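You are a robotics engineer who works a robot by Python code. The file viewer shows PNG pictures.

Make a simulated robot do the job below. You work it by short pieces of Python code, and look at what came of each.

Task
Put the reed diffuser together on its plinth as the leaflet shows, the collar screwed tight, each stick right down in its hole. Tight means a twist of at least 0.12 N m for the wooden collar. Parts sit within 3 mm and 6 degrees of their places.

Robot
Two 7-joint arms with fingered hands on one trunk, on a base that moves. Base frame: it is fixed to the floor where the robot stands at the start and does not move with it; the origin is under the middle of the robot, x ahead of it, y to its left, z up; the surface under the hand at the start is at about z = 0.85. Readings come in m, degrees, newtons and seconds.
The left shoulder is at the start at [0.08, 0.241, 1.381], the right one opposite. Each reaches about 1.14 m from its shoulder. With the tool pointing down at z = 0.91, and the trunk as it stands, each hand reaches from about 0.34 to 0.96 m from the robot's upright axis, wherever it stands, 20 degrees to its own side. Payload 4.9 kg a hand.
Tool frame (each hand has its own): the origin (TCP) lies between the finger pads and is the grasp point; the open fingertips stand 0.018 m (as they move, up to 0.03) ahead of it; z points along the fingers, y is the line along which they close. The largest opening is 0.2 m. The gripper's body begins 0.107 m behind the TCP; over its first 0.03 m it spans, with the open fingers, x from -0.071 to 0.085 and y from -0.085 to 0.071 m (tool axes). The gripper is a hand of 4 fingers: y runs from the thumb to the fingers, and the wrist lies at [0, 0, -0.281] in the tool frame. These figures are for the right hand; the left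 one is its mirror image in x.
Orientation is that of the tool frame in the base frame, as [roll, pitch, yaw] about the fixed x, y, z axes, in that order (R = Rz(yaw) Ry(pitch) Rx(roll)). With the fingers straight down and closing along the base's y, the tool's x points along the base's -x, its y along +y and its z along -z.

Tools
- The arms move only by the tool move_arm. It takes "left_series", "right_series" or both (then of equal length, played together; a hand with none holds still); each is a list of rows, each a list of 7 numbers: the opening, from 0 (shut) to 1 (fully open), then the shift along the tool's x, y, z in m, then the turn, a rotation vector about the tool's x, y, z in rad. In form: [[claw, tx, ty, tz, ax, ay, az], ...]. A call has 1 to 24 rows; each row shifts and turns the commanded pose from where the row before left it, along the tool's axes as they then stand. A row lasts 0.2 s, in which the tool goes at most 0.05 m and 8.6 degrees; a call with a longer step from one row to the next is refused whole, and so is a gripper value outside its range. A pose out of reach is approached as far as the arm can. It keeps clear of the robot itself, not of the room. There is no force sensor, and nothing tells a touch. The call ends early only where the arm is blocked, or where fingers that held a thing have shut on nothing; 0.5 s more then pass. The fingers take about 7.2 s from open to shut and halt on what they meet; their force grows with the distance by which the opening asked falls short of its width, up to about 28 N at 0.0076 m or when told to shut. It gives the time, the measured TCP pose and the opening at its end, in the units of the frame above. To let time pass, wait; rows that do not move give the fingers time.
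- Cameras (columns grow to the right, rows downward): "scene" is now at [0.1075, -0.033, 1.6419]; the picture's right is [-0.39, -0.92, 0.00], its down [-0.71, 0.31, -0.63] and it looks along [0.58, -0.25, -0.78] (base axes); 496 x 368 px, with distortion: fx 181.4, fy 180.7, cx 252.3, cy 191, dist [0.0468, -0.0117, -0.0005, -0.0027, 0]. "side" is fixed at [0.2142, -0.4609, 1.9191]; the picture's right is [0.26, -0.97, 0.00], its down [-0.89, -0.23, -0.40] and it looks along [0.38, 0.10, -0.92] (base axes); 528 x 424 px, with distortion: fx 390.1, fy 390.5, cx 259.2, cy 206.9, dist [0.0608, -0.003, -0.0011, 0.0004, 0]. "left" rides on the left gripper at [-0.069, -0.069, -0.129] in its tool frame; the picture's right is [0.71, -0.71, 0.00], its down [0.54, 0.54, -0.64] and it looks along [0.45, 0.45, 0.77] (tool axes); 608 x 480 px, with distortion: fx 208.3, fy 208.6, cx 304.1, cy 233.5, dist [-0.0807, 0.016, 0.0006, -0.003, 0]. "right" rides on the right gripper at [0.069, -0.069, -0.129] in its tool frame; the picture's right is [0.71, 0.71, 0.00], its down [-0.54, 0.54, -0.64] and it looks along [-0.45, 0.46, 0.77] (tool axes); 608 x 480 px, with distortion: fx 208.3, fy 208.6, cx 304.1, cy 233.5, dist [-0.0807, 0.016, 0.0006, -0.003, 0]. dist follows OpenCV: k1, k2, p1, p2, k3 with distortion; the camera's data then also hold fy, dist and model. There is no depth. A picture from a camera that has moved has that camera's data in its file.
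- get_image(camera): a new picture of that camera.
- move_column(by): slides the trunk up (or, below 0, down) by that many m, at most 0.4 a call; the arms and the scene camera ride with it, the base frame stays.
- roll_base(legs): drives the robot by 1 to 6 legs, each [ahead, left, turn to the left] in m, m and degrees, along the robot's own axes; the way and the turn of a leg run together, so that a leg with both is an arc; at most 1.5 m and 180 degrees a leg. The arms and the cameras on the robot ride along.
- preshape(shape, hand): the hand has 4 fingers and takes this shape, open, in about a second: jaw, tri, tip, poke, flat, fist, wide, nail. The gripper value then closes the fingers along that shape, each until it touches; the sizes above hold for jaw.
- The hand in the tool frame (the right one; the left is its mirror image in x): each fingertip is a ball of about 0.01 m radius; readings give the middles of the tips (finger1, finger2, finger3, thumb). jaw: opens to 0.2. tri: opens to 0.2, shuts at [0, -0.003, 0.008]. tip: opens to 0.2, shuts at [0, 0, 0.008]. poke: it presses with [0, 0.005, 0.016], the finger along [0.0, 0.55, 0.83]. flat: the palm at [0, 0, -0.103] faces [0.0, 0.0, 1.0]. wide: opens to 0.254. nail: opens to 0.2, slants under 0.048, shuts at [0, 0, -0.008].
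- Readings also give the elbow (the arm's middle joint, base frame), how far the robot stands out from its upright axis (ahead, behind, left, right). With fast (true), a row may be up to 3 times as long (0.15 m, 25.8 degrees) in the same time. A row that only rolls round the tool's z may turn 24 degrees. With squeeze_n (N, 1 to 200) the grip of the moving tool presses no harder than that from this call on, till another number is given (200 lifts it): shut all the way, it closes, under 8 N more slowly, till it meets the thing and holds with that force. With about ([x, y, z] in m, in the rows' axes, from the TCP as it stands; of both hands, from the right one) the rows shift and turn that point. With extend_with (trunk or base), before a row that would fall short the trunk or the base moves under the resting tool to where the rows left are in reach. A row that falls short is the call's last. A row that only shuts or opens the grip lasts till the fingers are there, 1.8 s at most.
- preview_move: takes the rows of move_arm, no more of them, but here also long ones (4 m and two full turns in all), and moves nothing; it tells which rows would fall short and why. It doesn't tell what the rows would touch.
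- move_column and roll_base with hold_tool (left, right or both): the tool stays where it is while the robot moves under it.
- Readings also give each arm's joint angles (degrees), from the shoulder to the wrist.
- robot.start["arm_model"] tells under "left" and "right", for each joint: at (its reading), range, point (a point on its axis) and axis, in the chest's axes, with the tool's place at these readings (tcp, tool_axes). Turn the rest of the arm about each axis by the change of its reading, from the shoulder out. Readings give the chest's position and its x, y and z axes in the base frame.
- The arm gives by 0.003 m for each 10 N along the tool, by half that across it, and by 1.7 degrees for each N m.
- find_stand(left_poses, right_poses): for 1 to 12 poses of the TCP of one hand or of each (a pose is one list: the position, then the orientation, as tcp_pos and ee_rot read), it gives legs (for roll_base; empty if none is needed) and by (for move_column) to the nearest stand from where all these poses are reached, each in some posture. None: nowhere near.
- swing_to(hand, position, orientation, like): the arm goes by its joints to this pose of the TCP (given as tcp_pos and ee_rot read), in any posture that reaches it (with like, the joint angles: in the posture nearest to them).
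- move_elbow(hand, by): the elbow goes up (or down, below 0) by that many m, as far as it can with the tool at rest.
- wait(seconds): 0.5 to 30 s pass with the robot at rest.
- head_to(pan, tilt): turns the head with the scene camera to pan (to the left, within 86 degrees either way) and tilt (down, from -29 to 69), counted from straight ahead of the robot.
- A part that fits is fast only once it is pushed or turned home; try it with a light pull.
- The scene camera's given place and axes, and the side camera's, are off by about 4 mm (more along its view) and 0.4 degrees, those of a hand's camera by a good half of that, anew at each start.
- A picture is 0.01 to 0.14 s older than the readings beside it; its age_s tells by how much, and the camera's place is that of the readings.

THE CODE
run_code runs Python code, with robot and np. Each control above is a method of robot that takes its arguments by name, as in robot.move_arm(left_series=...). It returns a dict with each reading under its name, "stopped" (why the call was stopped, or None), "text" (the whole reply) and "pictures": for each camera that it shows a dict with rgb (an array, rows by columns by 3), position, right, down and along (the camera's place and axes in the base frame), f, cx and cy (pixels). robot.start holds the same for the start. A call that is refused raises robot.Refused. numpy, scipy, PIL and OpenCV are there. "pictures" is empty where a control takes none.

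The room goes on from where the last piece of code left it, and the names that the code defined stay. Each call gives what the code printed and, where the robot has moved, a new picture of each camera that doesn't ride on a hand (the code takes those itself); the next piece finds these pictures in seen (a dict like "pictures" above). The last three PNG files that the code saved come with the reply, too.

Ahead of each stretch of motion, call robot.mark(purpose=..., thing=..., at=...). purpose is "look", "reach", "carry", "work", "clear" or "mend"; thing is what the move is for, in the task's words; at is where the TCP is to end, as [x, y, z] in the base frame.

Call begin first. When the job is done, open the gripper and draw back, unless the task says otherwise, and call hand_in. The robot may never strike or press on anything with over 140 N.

Request:
begin()

```text
The code runs in /workdir/runs/start0.
t: 0.0
left_tcp_pos: [0.4958, 0.043, 1.2062]
left_ee_rot: [179.9, -0.1, -180.0]
left_finger_gap: 0.1998
left_shape: jaw
left_fingertips: [[-0.1099, -0.0005, 0.0081], [0.0002, 0.11, 0.0084], [0.1107, 0.0004, 0.0077], [-0.0004, -0.1099, 0.0081]]
left_joint angles: [36.0, 107.9, -84.8, 125.8, -72.7, 83.7, -0.4]
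left_elbow: [0.4475, 0.4571, 1.5202]
right_tcp_pos: [0.5796, -0.5235, 1.1446]
right_ee_rot: [180.0, -0.1, 179.9]
right_finger_gap: 0.1997
right_shape: jaw
right_fingertips: [[0.1097, 0.0, 0.0081], [0.0004, 0.1091, 0.0084], [-0.1086, 0.0003, 0.0085], [-0.0004, -0.1105, 0.0075]]
right_joint angles: [76.3, 72.3, -68.3, 108.4, 78.5, -115.3, -64.0]
right_elbow: [0.2204, -0.6485, 1.2606]
trunk travel left (down, up): [-0.399, 0.441]
robot x, y, heading: [0.0054, -0.0047, -0.0]
stands out: [0.701, 0.3, 0.53, 0.739]
chest position: [0.0047, -0.0023, 1.3809]
chest axes: [[1.0, 0.0, -0.004], [0.0, 1.0, 0.0016], [0.004, -0.0016, 1.0]]
head pan, tilt: [-23.2, 50.7]
at 0 s; pictures: scene, side
```

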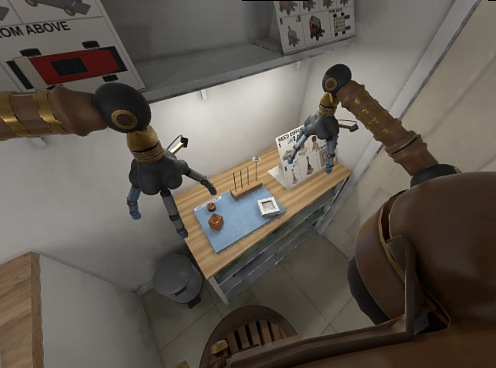

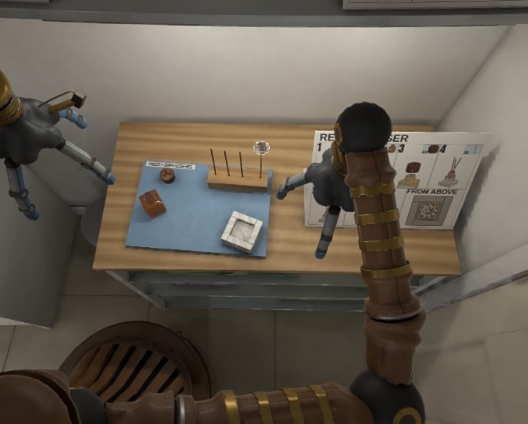

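```python
from PIL import Image
import cv2, json
def save(p,name,scale=2,box=None):
    im=Image.fromarray(p['rgb'] if isinstance(p,dict) else p)
    if box: im=im.crop(box)
    im=im.resize((int(im.width*scale),int(im.height*scale)),Image.LANCZOS); im.save(name)
P={}
for c in ['scene','side','left','right']:
    r=robot.get_image(camera=c); P[c]=r['pictures'][c]
    print(c,{k:v for k,v in P[c].items() if k!='rgb'})
save(P['left'],'l.png',2); save(P['right'],'r.png',2); save(P['side'],'s.png',5,(100,110,340,280))
print(robot.start.keys()); print(robot.start['arm_model'])
```

```text
scene {'position': array([ 0.1075, -0.033 ,  1.6419]), 'right': array([-3.941e-01, -9.191e-01,  1.000e-04]), 'down': array([-0.714 ,  0.3061, -0.6297]), 'along': array([ 0.5787, -0.2483, -0.7768]), 'f': 181.4, 'cx': 252.3, 'cy': 191.0, 'fy': 180.7, 'dist': array([ 0.0468, -0.0117, -0.0005, -0.0027,  0.    ]), 'model': 'radial', 'age_s': 0.045}
side {'position': array([ 0.2142, -0.4609,  1.9191]), 'right': array([ 0.2555, -0.9668,  0.    ]), 'down': array([-0.8872, -0.2344, -0.3974]), 'along': array([ 0.3842,  0.1015, -0.9177]), 'f': 390.1, 'cx': 259.2, 'cy': 206.9, 'fy': 390.5, 'dist': array([ 0.0608, -0.003 , -0.0011,  0.0004,  0.    ]), 'model': 'radial', 'age_s': 0.077}
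left {'position': array([ 0.5659, -0.0249,  1.3359]), 'right': array([-7.069e-01, -7.073e-01,  6.000e-04]), 'down': array([-0.5412,  0.5413,  0.6435]), 'along': array([-0.4555,  0.4547, -0.7654]), 'f': 208.3, 'cx': 304.1, 'cy': 233.5, 'fy': 208.6, 'dist': array([-0.0807,  0.016 ,  0.0006, -0.003 ,  0.    ]), 'model': 'radial', 'age_s': 0.046}
right {'position': array([ 0.5114, -0.5927,  1.2745]), 'right': array([-0.7069,  0.7073,  0.0018]), 'down': array([0.5422, 0.5403, 0.6436]), 'along': array([ 0.4542,  0.4559, -0.7654]), 'f': 208.3, 'cx': 304.1, 'cy': 233.5, 'fy': 208.6, 'dist': array([-0.0807,  0.016 ,  0.0006, -0.003 ,  0.    ]), 'model': 'radial', 'age_s': 0.025}
dict_keys(['stopped', 'text', 't', 'left_tcp_pos', 'left_ee_rot', 'left_finger_gap', 'left_shape', 'left_fingertips', 'left_joint angles', 'left_elbow', 'right_tcp_pos', 'right_ee_rot', 'right_finger_gap', 'right_shape', 'right_fingertips', 'right_joint angles', 'right_elbow', 'trunk travel left (down, up)', 'robot x, y, heading', 'stands out', 'chest position', 'chest axes', 'head pan, tilt', 'pictures', 'arm_model'])
{'left': {'at': [36.04, 107.87, -84.8, 125.79, -72.65, 83.68, -0.39], 'range': [[-107.0, 107.0], [-66.0, 124.0], [-147.0, 147.0], [2.0, 147.0], [-164.0, 164.0], [-115.0, 115.0], [-172.0, 172.0]], 'point': [[0.074, 0.2433, 0.1104], [0.0744, 0.2432, 0.0001], [0.1775, 0.3184, 0.0415], [0.4413, 0.4598, 0.142], [0.4818, 0.3274, 0.1403], [0.4839, 0.0483, 0.11], [0.4844, 0.0482, 0.04]], 'axis': [[-0.004, 0.0016, 1.0], [0.5883, -0.8086, 0.0037], [-0.7684, -0.5604, -0.3091], [0.3043, 0.1051, -0.9468], [-0.0074, 0.9941, 0.1079], [1.0, 0.0067, 0.0071], [-0.0072, 0.0022, 1.0]], 'slides': [False, False, False, False, False, False, False], 'tcp': [0.4859, 0.0477, -0.1707], 'tool_axes': [[-1.0, 0.0, -0.0072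], [0.0, 1.0, -0.0022], [0.0072, -0.0022, -1.0]]}, 'right': {'at': [76.25, 72.26, -68.33, 108.36, 78.47, -115.34, -63.97], 'range': [[-107.0, 107.0], [-66.0, 124.0], [-147.0, 147.0], [2.0, 147.0], [-164.0, 164.0], [-115.0, 115.0], [-172.0, 172.0]], 'point': [[0.074, -0.2385, 0.1111], [0.0744, -0.2387, 0.0008], [0.1049, -0.3629, -0.0397], [0.2146, -0.648, -0.1197], [0.3425, -0.6304, -0.0698], [0.5696, -0.5187, 0.0516], [0.5701, -0.5189, -0.0184]], 'axis': [[0.004, -0.0016, -1.0], [-0.9714, -0.2376, -0.0035], [0.2275, -0.9256, -0.3024], [-0.295, -0.3614, 0.8845], [0.8091, 0.3979, 0.4324], [0.439, -0.8985, 0.0052], [0.0068, -0.0025, -1.0]], 'slides': [False, False, False, False, False, False, False], 'tcp': [0.5716, -0.5194, -0.2291], 'tool_axes': [[-1.0, -0.0003, -0.0068], [-0.0002, 1.0, -0.0025], [0.0068, -0.0025, -1.0]]}}
at 0 s; pictures: l.png, r.png, s.png
```

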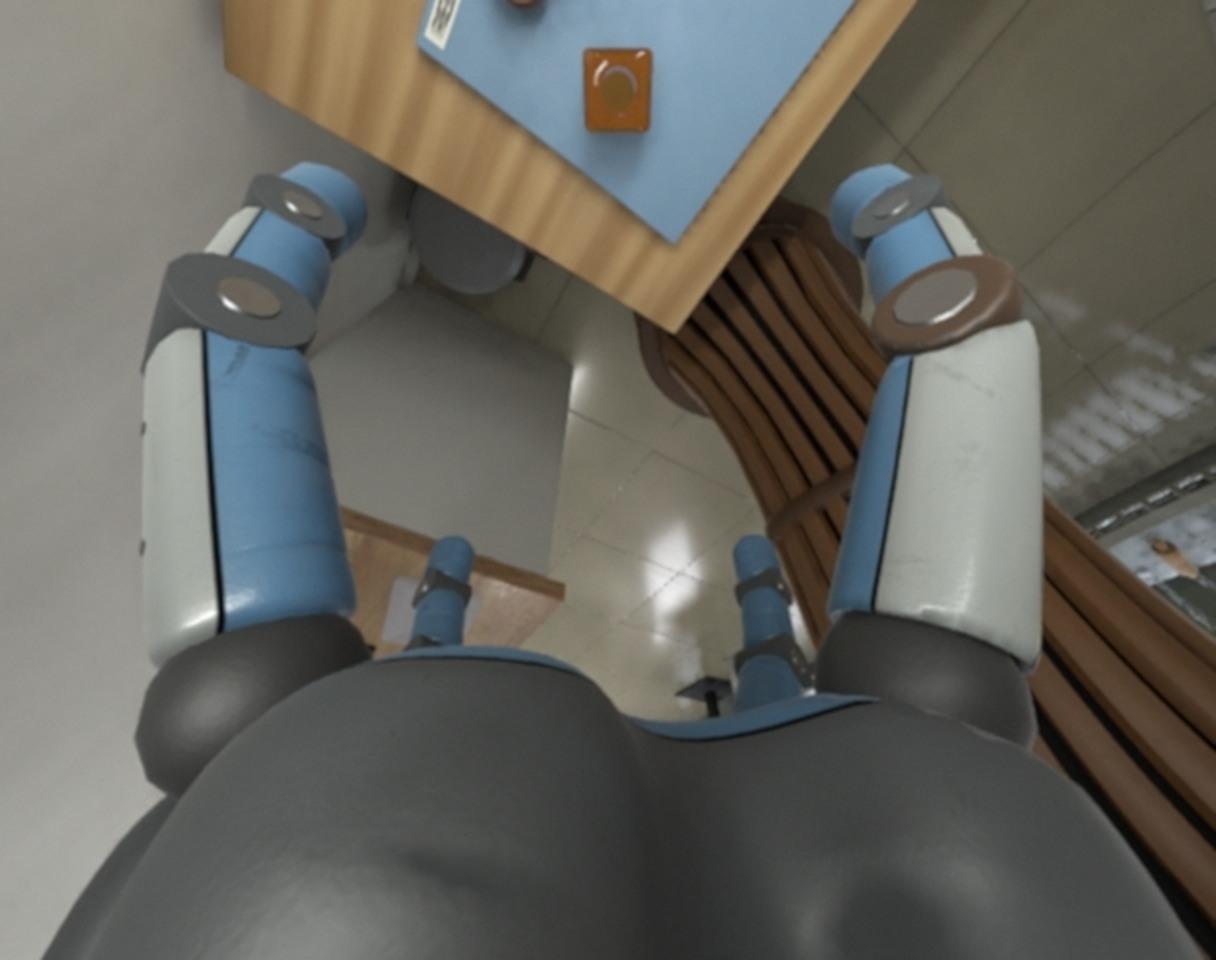

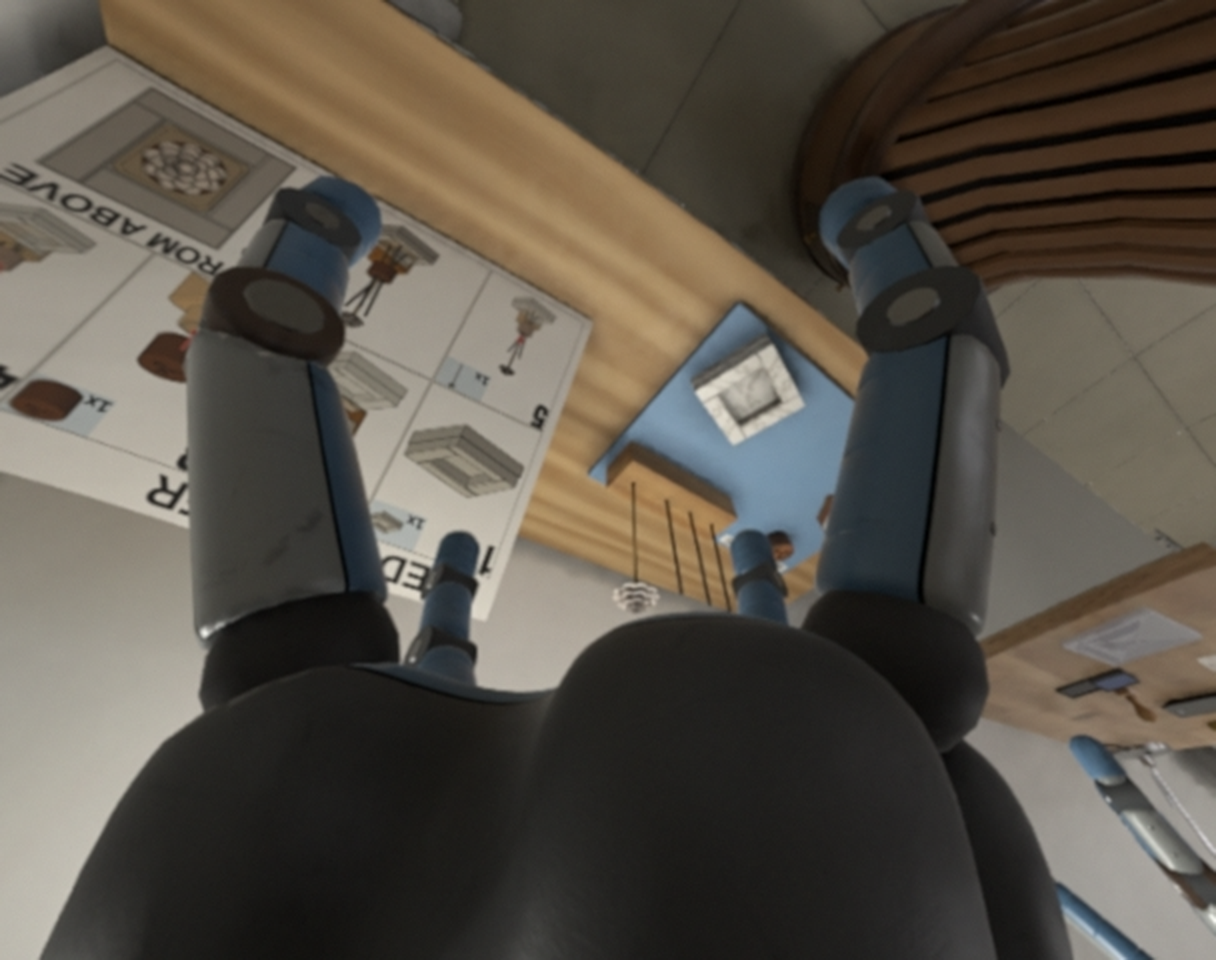

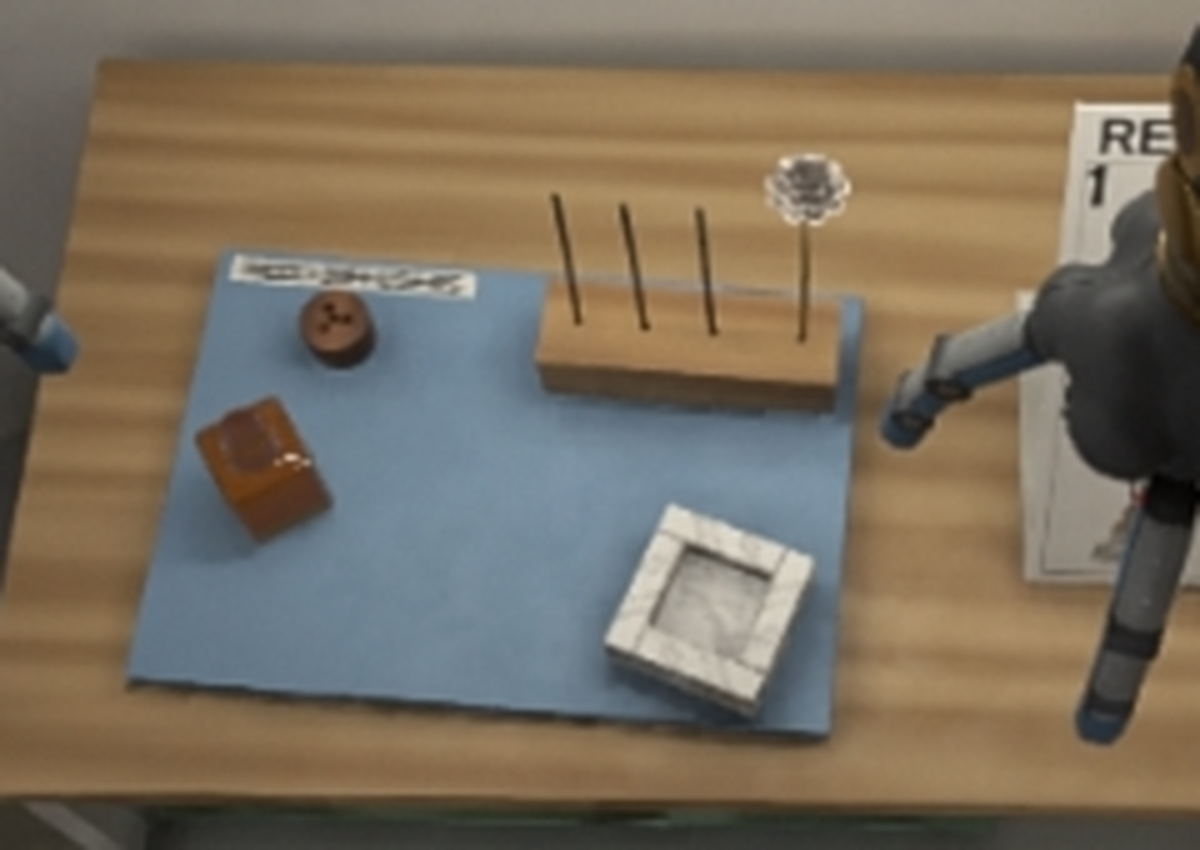

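```python
save(P['side'],'s.png',6,(295,120,500,240))
save(P['scene'],'sc.png',7,(180,110,360,260))
im=P['right']['rgb'][::-1,::-1].copy()
save(im,'r.png',4,(280,150,608,480))
```

```text
at 0 s; pictures: s.png, sc.png, r.png
```

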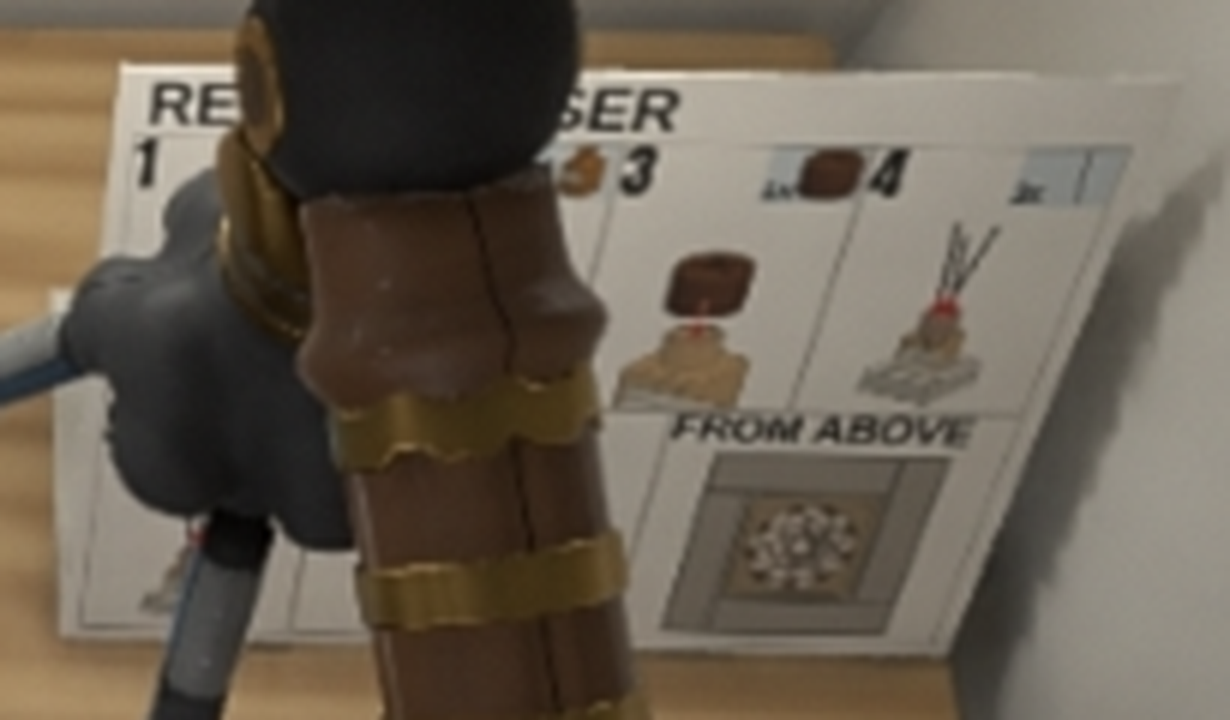

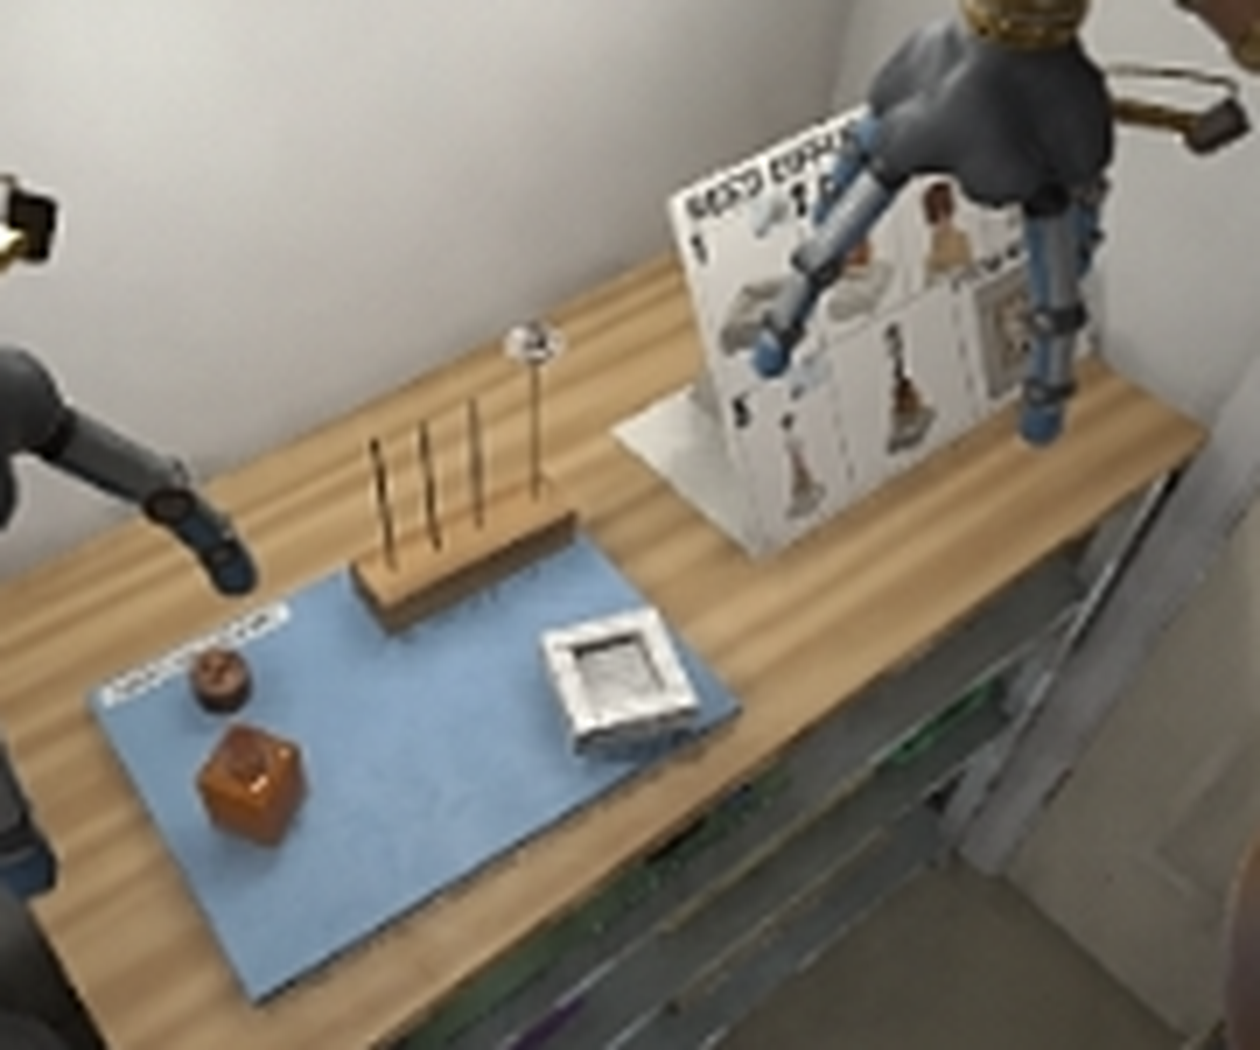

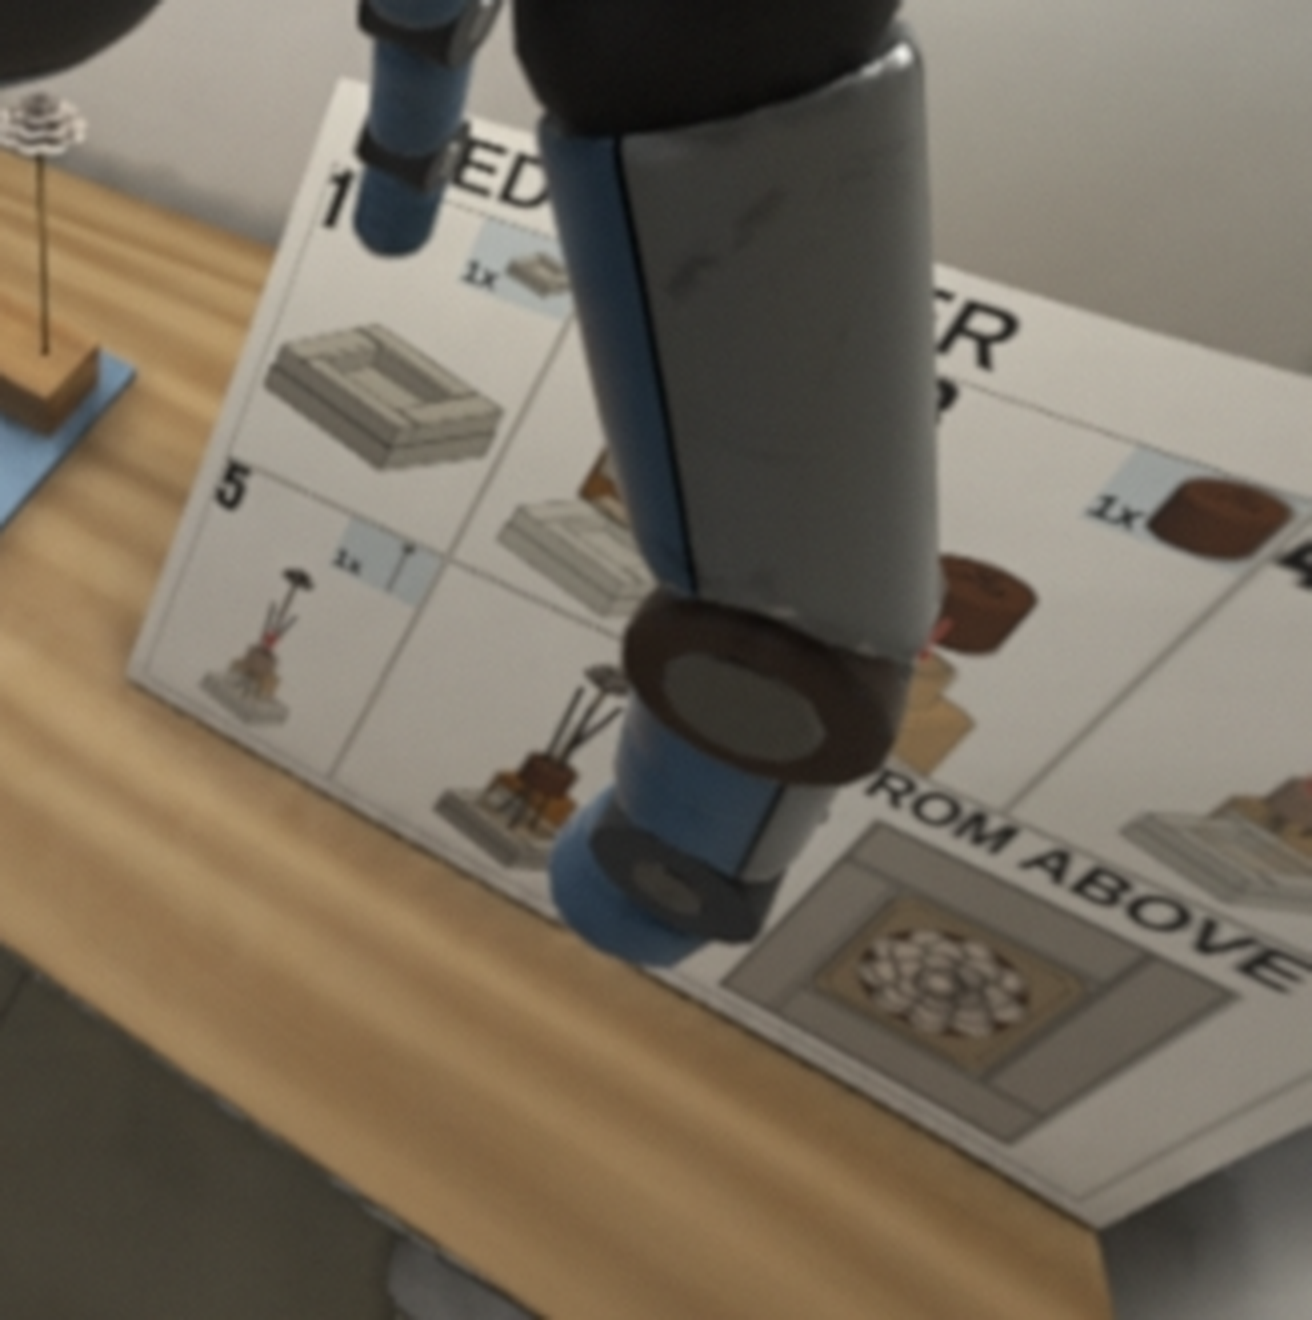

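```python
from scipy.spatial.transform import Rotation as Rot
from scipy.optimize import least_squares
np.set_printoptions(precision=4,suppress=True,linewidth=160)
def Kof(p): return np.array([[p['f'],0,p['cx']],[0,p.get('fy',p['f']),p['cy']],[0,0,1.]])
def Rc(p):
    M=np.array([p['right'],p['down'],p['along']],float)
    u,s,vt=np.linalg.svd(M); return u@vt
def ray(p,uv):
    n=cv2.undistortPointsIter(np.array([[uv]],float),Kof(p),np.array(p['dist'],float),None,None,(cv2.TERM_CRITERIA_COUNT|cv2.TERM_CRITERIA_EPS,100,1e-10))[0,0]
    d=Rc(p).T@np.array([n[0],n[1],1.]); return np.array(p['position'],float),d/np.linalg.norm(d)
def proj(p,X):
    X=np.atleast_2d(np.array(X,float)); Xc=(X-p['position'])@Rc(p).T
    uv,_=cv2.projectPoints(Xc,np.zeros(3),np.zeros(3),Kof(p),np.array(p['dist'],float)); return uv[:,0,:]
def onz(p,uv,z):
    o,d=ray(p,uv); return o+d*(z-o[2])/d[2]
def tri(obs):
    A=np.zeros((3,3));b=np.zeros(3)
    for p,uv in obs:
        o,d=ray(p,uv); M=np.eye(3)-np.outer(d,d); A+=M;b+=M@o
    X=np.linalg.solve(A,b)
    return X,[np.round(proj(p,X)[0]-uv,1) for p,uv in obs]
def z2(u,v,scale,box): return np.array([(u+.5)/scale-.5+box[0],(v+.5)/scale-.5+box[1]])
P0=dict(P)
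S=lambda u,v:(P0['side'],z2(u,v,5,(100,110)))
C=lambda u,v:(P0['scene'],z2(u,v,7,(180,110)))
Rr=lambda u,v:(P0['right'],z2(u,v,2,(0,0)))
L=lambda u,v:(P0['left'],z2(u,v,2,(0,0)))
for n,o in dict(mat_nl=[S(128,682),C(255,1000),L(676,243)],mat_nr=[S(829,735),C(741,708),Rr(740,303)],mat_fr=[S(862,297),Rr(589,472)],mat_fl=[S(223,251),C(86,695),L(418,43)],
  pl_a=[S(672,505),C(541,630),Rr(733,445)],pl_b=[S(815,560),C(655,606),Rr(692,387)],pl_c=[S(757,702),C(700,705),Rr(771,344)],pl_d=[S(606,645),C(575,735),Rr(805,404)],
  flower=[S(808,188),C(535,342),Rr(636,596)],fl_base=[S(802,340),C(536,497),Rr(633,483)],
  s3b=[S(713,333),C(480,527),Rr(668,500)],s2b=[S(645,328),C(436,549),Rr(691,512)],s1b=[S(578,323),C(391,569),Rr(713,524)],
  s3t=[S(699,209),C(472,399),Rr(680,594)],s2t=[S(624,205),C(424,421),Rr(708,603)],s1t=[S(555,195),C(375,439)],
  col=[S(336,318),C(219,668)],neck=[S(245,435),C(248,758),L(617,85)]).items():
    print(n,*tri(o))
```

```text
mat_nl [ 0.4456 -0.0051  0.8449] [array([0.3, 1.1]), array([ 0.3, -0.8]), array([-1.2,  1.3])]
mat_nr [ 0.5163 -0.3966  0.8418] [array([-0.9,  1.3]), array([-0. , -0.5]), array([-1.1,  0.3])]
mat_fr [ 0.7985 -0.3467  0.8391] [array([-0.4,  1. ]), array([-0.9,  0.8])]
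mat_fl [0.7316 0.0496 0.8309] [array([1.5, 1.1]), array([-0.2, -0.9]), array([0. , 4.3])]
pl_a [ 0.617 -0.277  0.878] [array([-0.7,  0.9]), array([-0.1, -0.5]), array([-0.6, -0.2])]
pl_b [ 0.6072 -0.3676  0.8705] [array([0.1, 1.4]), array([-0.2, -0.2]), array([-0.5,  1. ])]
pl_c [ 0.515  -0.3553  0.8748] [array([-0.9,  1.3]), array([-0.3, -0.8]), array([-0.7, -0.5])]
pl_d [ 0.5262 -0.2636  0.8737] [array([-1. ,  1.1]), array([ 0.1, -0.5]), array([-1. ,  0.1])]
flower [ 0.7422 -0.3245  1.0453] [array([-0.8,  0.9]), array([-0.2, -0.8]), array([-0.3, -1.2])]
fl_base [ 0.7361 -0.3243  0.8869] [array([-0.4,  0.8]), array([-0.3, -0.6]), array([-0.1, -0.8])]
s3b [ 0.7249 -0.2711  0.8874] [array([-0.8,  1.2]), array([-0.3, -0.8]), array([-0.5, -0.7])]
s2b [ 0.7179 -0.2311  0.8869] [array([-0.8,  1.3]), array([-0.3, -0.8]), array([-0.5, -0.6])]
s1b [ 0.7103 -0.1919  0.8888] [array([-0.8,  1.2]), array([-0.2, -0.7]), array([-0.5, -0.5])]
s3t [ 0.7276 -0.2691  1.0242] [array([-0.6,  0.9]), array([-0.3, -1. ]), array([-0.1, -1.4])]
s2t [ 0.7198 -0.23    1.0233] [array([-0.6,  1.1]), array([-0.3, -0.8]), array([-0.3, -0.8])]
s1t [ 0.721  -0.1929  1.0162] [array([0.4, 1. ]), array([-0.4, -0.4])]
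col [ 0.6883 -0.046   0.8651] [array([0.4, 1.1]), array([-0.5, -0.4])]
neck [ 0.5804 -0.0465  0.9138] [array([1.7, 2.3]), array([-0.4, -1.7]), array([-1.7,  5.4])]
at 0 s; pictures: none, as the robot has not moved
```

```python
def grab(c,n=6):
    ims=[];p=None
    for i in range(n):
        r=robot.get_image(camera=c); p=dict(r['pictures'][c]); ims.append(p['rgb'].astype(np.float32))
    p['avg']=np.mean(ims,0); p['rgb']=np.clip(p['avg']+.5,0,255).astype(np.uint8); p['sd']=float(np.std(ims,0).mean()); p['read']={k:v for k,v in r.items() if k not in('pictures','text')}
    return p
for c in ['scene','side','left','right']:
    P0[c]=grab(c,8); print(c,P0[c]['sd'],P0[c]['position'])
print(P0['left']['read'])
def plane(p,a,b):
    o,d1=ray(p,a);_,d2=ray(p,b); n=np.cross(d1,d2); return n/np.linalg.norm(n),o
n,o=plane(P0['scene'],(150,101),(353,39))
for uv in [(60,22),(260,25),(500,25)]:
    o2,d=ray(P0['side'],uv); print('shelf',o2+d*((o-o2)@n)/(d@n))
for uv in [(120,122),(433,126),(93,268),(461,275)]: print('table',onz(P0['side'],uv,0.842))
print('leaf TL',tri([(P0['side'],(315,130.5)),C(668,197),Rr(486,618)]))
print('leaf BL',tri([(P0['side'],(305,226)),C(760,560),Rr(592,320)]))
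print('leaf BR',tri([(P0['side'],(453,229.5)),Rr(107,45)]))
save(P0['scene'],'sc.png',3); save(P0['left'],'l.png',10,(240,0,360,90)); save(P0['side'],'s.png',9,(130,135,280,260))
```

```text
scene 0.6971680521965027 [ 0.1075 -0.033   1.6419]
side 0.69049072265625 [ 0.2142 -0.4609  1.9191]
left 4.721931457519531 [ 0.5659 -0.0249  1.3359]
right 3.3011860847473145 [ 0.5114 -0.5927  1.2745]
{'stopped': None, 'taken': ''}
shelf [0.6788 0.0207 1.4061]
shelf [ 0.7586 -0.3184  1.4139]
shelf [ 0.835  -0.7063  1.4288]
table [0.8415 0.1777 0.842 ]
table [ 1.0861 -0.815   0.842 ]
table [0.3672 0.0589 0.842 ]
table [ 0.6094 -0.931   0.842 ]
leaf TL (array([ 0.7902, -0.4503,  1.1004]), [array([-0.7,  0.6]), array([-0.1, -0.9]), array([ 0.1, -1.8])])
leaf BL (array([ 0.6421, -0.488 ,  0.8297]), [array([-0.2,  1. ]), array([-0.1, -0.2]), array([-0.6,  0.5])])
leaf BR (array([ 0.7311, -0.8959,  0.8568]), [array([-0. ,  0.3]), array([-0.2,  0.5])])
at 0 s; pictures: sc.png, l.png, s.png
```

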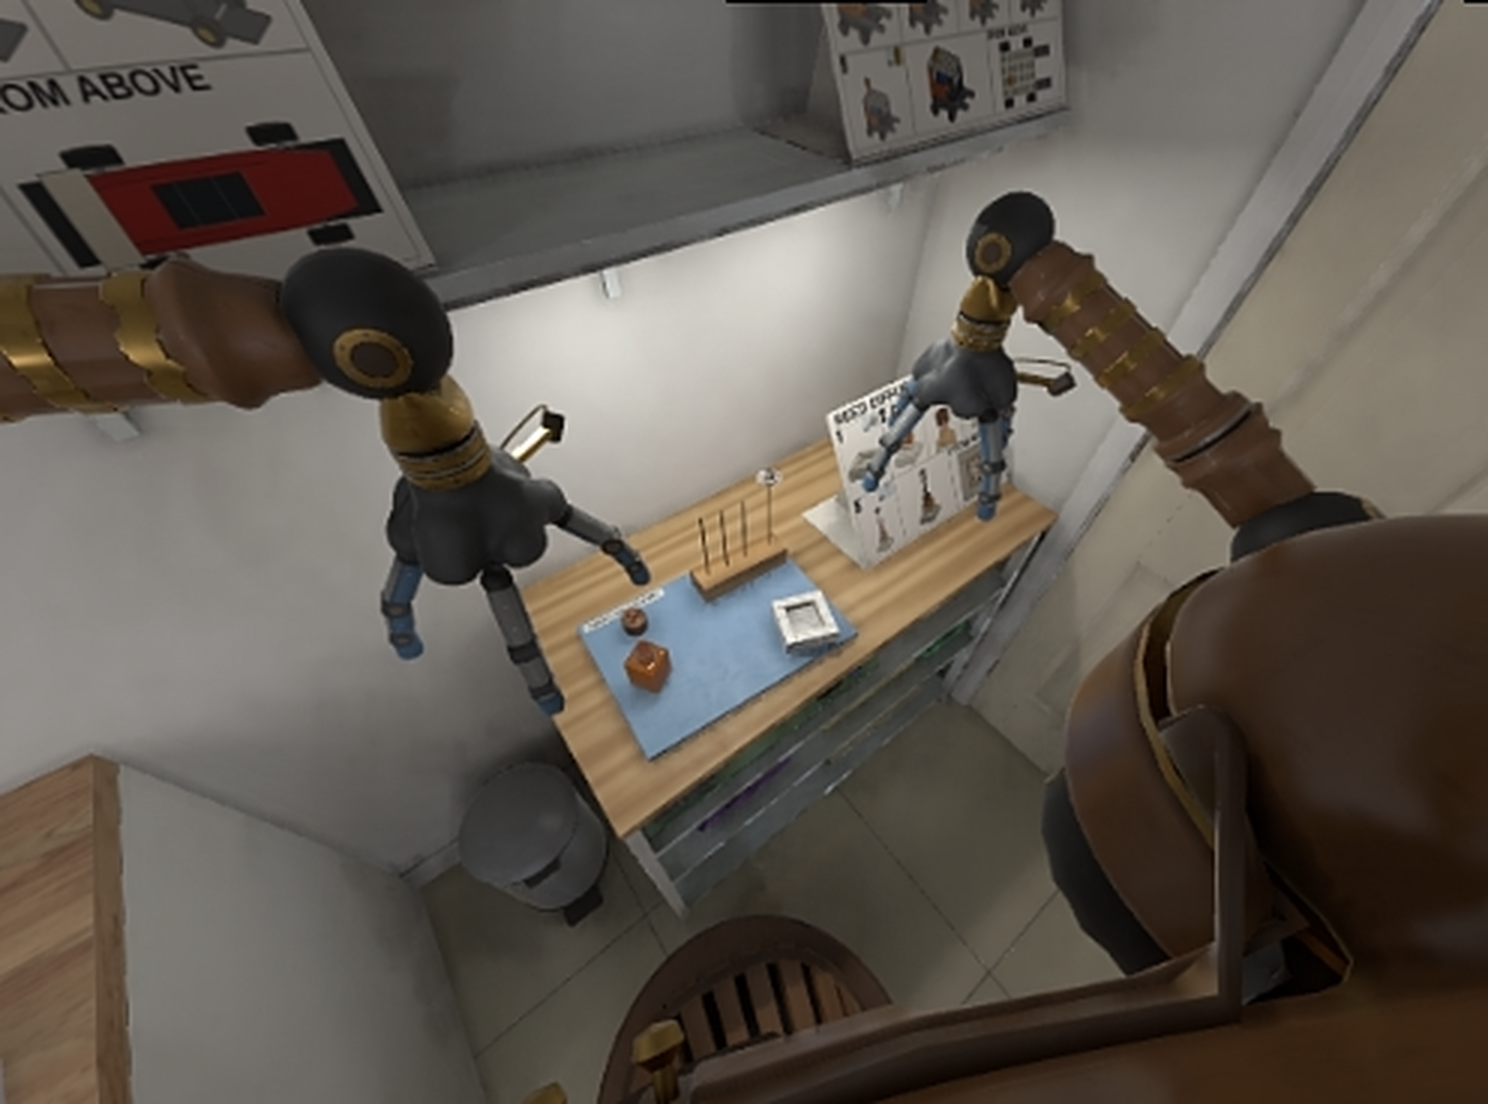

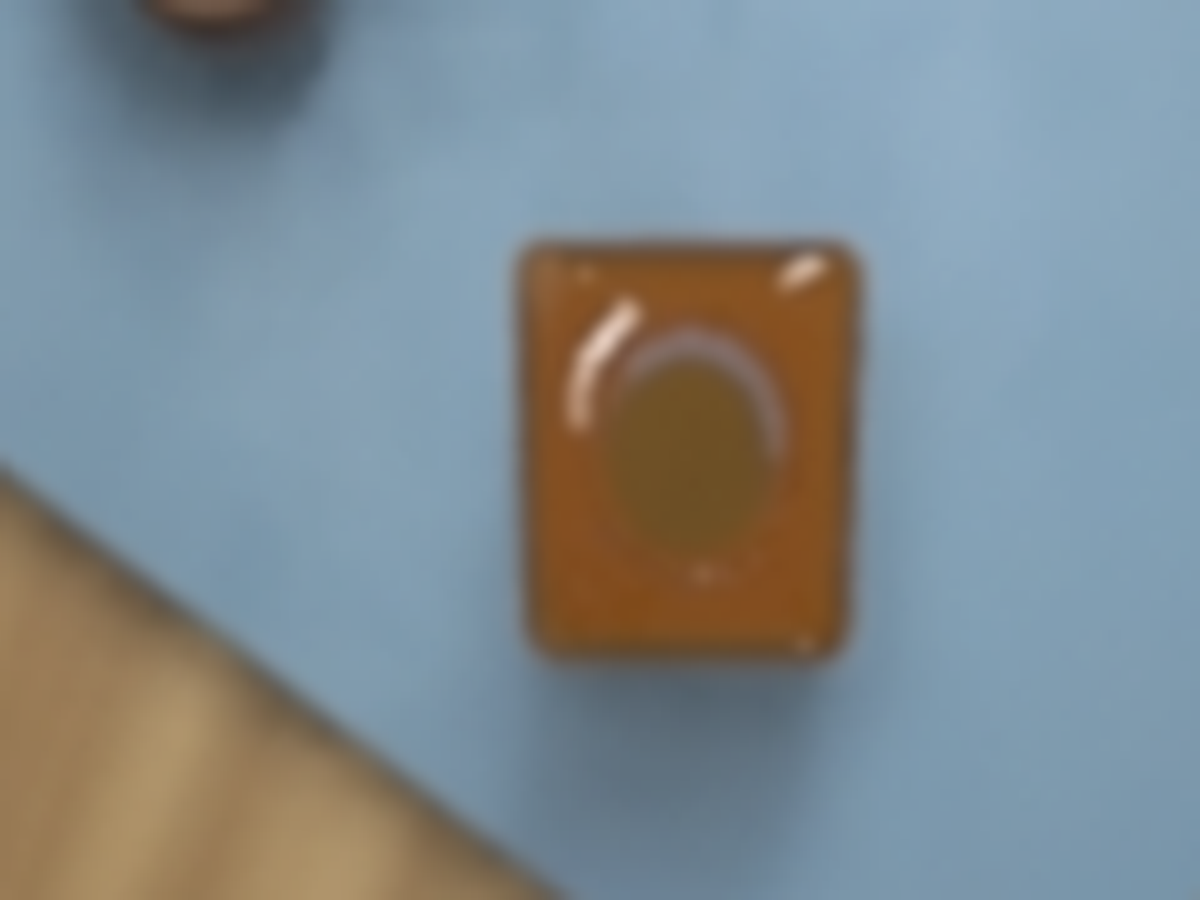

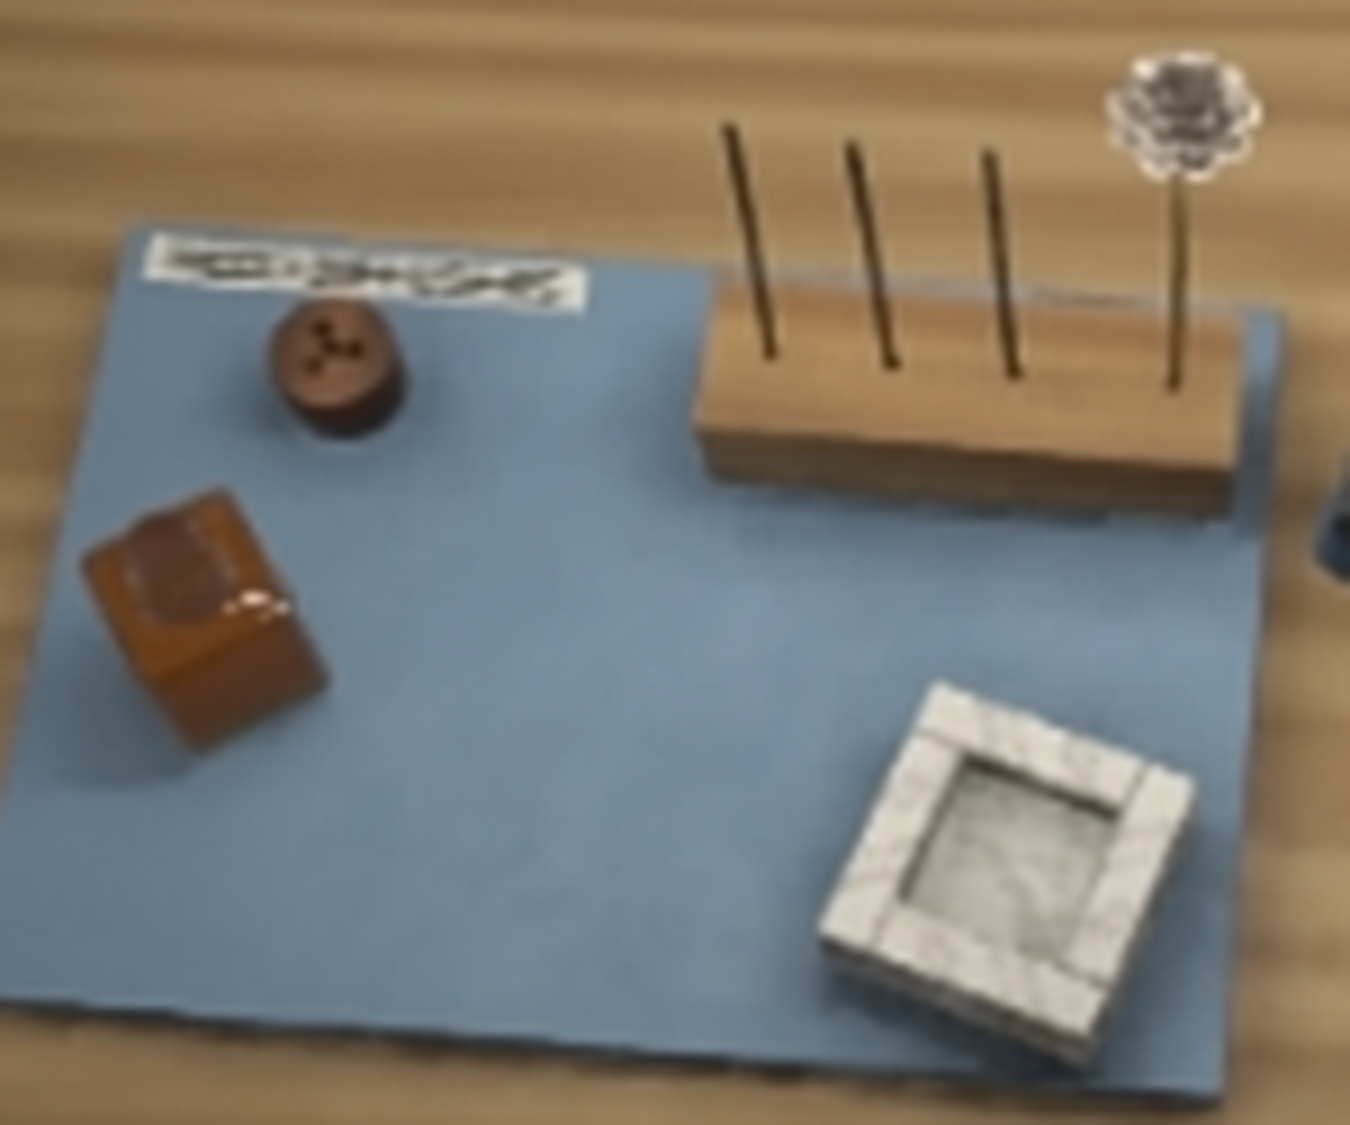

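```python
from scipy.spatial.transform import Slerp
from scipy.ndimage import map_coordinates, gaussian_filter, gaussian_filter1d
from scipy.interpolate import CubicSpline, PchipInterpolator
R0=Rot.from_euler('xyz',[180,0,180],degrees=True)
def Rdown(psi): return Rot.from_euler('z',psi,degrees=True)*R0
CMD={h:dict(p=np.array(robot.start[h+'_tcp_pos'],float),R=R0,g=1.0) for h in('left','right')}
LAST=dict(robot.start); LOG=[]
def rows_of(h,poses):
    p,R=CMD[h]['p'],CMD[h]['R']; rows=[]
    for (q,Q,g) in poses:
        rows.append([float(g)]+[float(x) for x in R.inv().apply(np.array(q)-p)]+[float(x) for x in (R.inv()*Q).as_rotvec()]); p,R=np.array(q,float),Q
    return rows
def ease(n,a=0.25):
    t=(np.arange(n*20)+.5)/(n*20); v=np.minimum(1,np.minimum(t,1-t)/a) if a>0 else np.ones_like(t); s=np.cumsum(v)/v.sum(); return s[19::20]
def path(h,pts,R=None,g=None,n=10,a=0.25,start=None,rv=None):
    # Bezier from the commanded pose through control points pts (last = goal)
    p0,Ra,g0=start if start else (CMD[h]['p'],CMD[h]['R'],CMD[h]['g'])
    g=g0 if g is None else g
    if rv is None: rv=np.zeros(3) if R is None else (R*Ra.inv()).as_rotvec()
    cp=np.array([p0]+[np.array(x,float) for x in pts]); out=[]
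    for i,s in enumerate(ease(n,a)):
        c=cp.copy()
        while len(c)>1: c=c[:-1]*(1-s)+c[1:]*s
        out.append((c[0],Rot.from_rotvec(np.array(rv)*s)*Ra,g0+(g-g0)*(i+1)/n))
    return out
def Rread(r,h): return Rot.from_euler('xyz',r[h+'_ee_rot'],degrees=True)
def report(r,hs):
    print('t',r.get('t'),'stopped',r['stopped'])
    for h in hs:
        print(h,'pos',r[h+'_tcp_pos'],'rot',r[h+'_ee_rot'],'gap',r[h+'_finger_gap'],'| err mm',np.round((np.array(r[h+'_tcp_pos'])-CMD[h]['p'])*1e3,1),'deg',np.round(np.degrees((Rread(r,h)*CMD[h]['R'].inv()).as_rotvec()),2))
        print('  joints',r[h+'_joint angles'],'elbow',r[h+'_elbow'],'tips',r[h+'_fingertips'])
def go(left=None,right=None,quiet=False,**kw):
    global LAST
    a={}
    if left: a['left_series']=rows_of('left',left)
    if right: a['right_series']=rows_of('right',right)
    r=robot.move_arm(**a,**kw)
    for h,ps in(('left',left),('right',right)):
        if ps: CMD[h]=dict(p=np.array(ps[-1][0],float),R=ps[-1][1],g=ps[-1][2])
    LAST=r; LOG.append(({k:v for k,v in r.items() if k!='pictures'},{h:dict(CMD[h]) for h in CMD}))
    if not quiet: report(r,[h for h,ps in(('left',left),('right',right)) if ps])
    if r['stopped']: print(r['text'])
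    return r
def prev(left=None,right=None):
    a={}
    if left: a['left_series']=rows_of('left',left)
    if right: a['right_series']=rows_of('right',right)
    r=robot.preview_move(**a); print(r['text']); return r
pl=P0['left']
cs=[onz(pl,z2(u,v,10,(240,0)),0.895) for u,v in[(513,240),(866,243),(851,660),(528,662)]]
print(np.array(cs),np.mean(cs,0),[ (np.linalg.norm(cs[i]-cs[i-1]),np.degrees(np.arctan2(*(cs[i]-cs[i-1])[1::-1]))) for i in range(4)])
ps=path('left',[[0.58,-0.045,1.08],[0.58,-0.045,0.965]],Rdown(44),0.45,n=20)
prev(left=ps)
prev(left=[ps[-1],([0.58,-0.045,0.89],Rdown(44),.4),([0.566,-0.316,0.95],Rdown(82.5),.4),([0.566,-0.316,0.9],Rdown(82.5),.4)])
```

```text
[[ 0.6198 -0.0515  0.895 ]
 [ 0.5808 -0.0905  0.895 ]
 [ 0.5421 -0.052   0.895 ]
 [ 0.5805 -0.0127  0.895 ]] [ 0.5808 -0.0517  0.895 ] [(np.float64(0.05518573858072018), np.float64(-44.676658478449426)), (np.float64(0.055136299553177566), np.float64(-134.9223311601743)), (np.float64(0.05459381443005121), np.float64(135.15188463739997)), (np.float64(0.05497357279548302), np.float64(45.69412808959861))]
every row is in reach
left fingertips at the last pose, as now bent (base frame): [[0.658, 0.033, 0.958], [0.502, 0.036, 0.958], [0.499, -0.119, 0.958], [0.655, -0.122, 0.958]]
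every row is in reach
left fingertips at the last pose, as now bent (base frame): [[0.579, -0.205, 0.893], [0.456, -0.3, 0.893], [0.55, -0.423, 0.893], [0.674, -0.328, 0.893]]
at 0 s; pictures: scene, side
```

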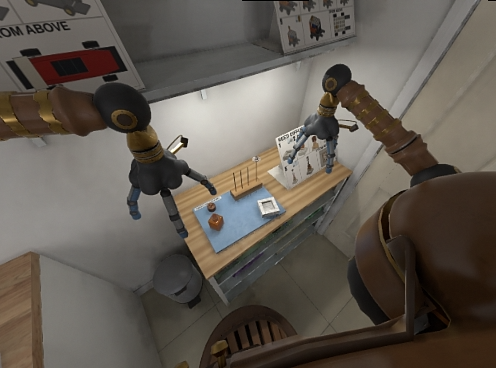

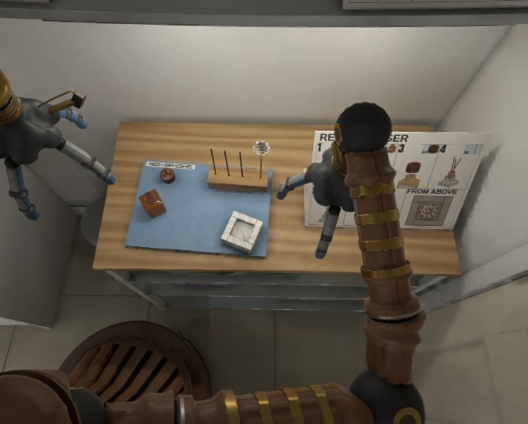

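```python
robot.mark(purpose="reach",thing="bottle",at=[0.581,-0.051,0.89])
ps=path('left',[[0.575,-0.045,1.07],[0.581,-0.051,0.965]],Rdown(45),0.46,n=20)
r=go(left=ps)
print(r['text'])
def grabs(cs=('scene','side','left','right'),n=8):
    out={}
    for c in cs:
        out[c]=grab(c,n if c in('left','right') else 2); out[c]['cam']=c
        out[c]['read']={k:v for k,v in LAST.items() if k not in('pictures','text')}; out[c]['cmd']={h:dict(CMD[h]) for h in CMD}
    return out
for c in P0: P0[c]['cam']=c; P0[c]['read']={k:v for k,v in robot.start.items() if k not in('pictures','text')}
P1=grabs()
save(P1['left'],'l.png',2); save(P1['right'],'r.png',2)
```

```text
t 4.5 stopped None
left pos [0.5793, -0.0508, 0.9658] rot [-179.8, 0.0, -135.1] gap 0.0888 | err mm [-1.7  0.2  0.8] deg [-0.14 -0.14 -0.1 ]
  joints [17.6, 92.5, -109.4, 105.1, -93.0, 70.4, 42.5] elbow [0.5161, 0.3388, 1.3865] tips [[-0.0504, 0.0002, 0.0075], [0.0008, 0.0508, 0.0071], [0.0505, 0.0002, 0.0072], [0.0007, -0.053, 0.0075]]
t: 4.5
left_tcp_pos: [0.5793, -0.0508, 0.9658]
left_ee_rot: [-179.8, 0.0, -135.1]
left_finger_gap: 0.0888
left_shape: jaw
left_fingertips: [[-0.0504, 0.0002, 0.0075], [0.0008, 0.0508, 0.0071], [0.0505, 0.0002, 0.0072], [0.0007, -0.053, 0.0075]]
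left_joint angles: [17.6, 92.5, -109.4, 105.1, -93.0, 70.4, 42.5]
left_elbow: [0.5161, 0.3388, 1.3865]
right_tcp_pos: [0.5791, -0.5229, 1.146]
right_ee_rot: [179.9, -0.1, 179.9]
right_finger_gap: 0.1997
right_shape: jaw
right_fingertips: [[0.1097, 0.0, 0.0081], [0.0004, 0.1091, 0.0084], [-0.1086, 0.0003, 0.0085], [-0.0004, -0.1105, 0.0075]]
right_joint angles: [76.0, 72.3, -68.4, 108.2, 78.5, -115.4, -63.9]
right_elbow: [0.2195, -0.6487, 1.2586]
left joints allow a turn about the tool's z of: [210.0, -130.0]
trunk travel left (down, up): [-0.399, 0.441]
robot x, y, heading: [0.0053, -0.0047, -0.0]
stands out: [0.708, 0.3, 0.41, 0.74]
chest position: [0.0035, -0.0022, 1.3806]
chest axes: [[1.0, 0.0001, -0.0019], [-0.0001, 1.0, 0.0023], [0.0019, -0.0023, 1.0]]
head pan, tilt: [-23.2, 50.7]
at 4 s; pictures: scene, side, l.png, r.png
```

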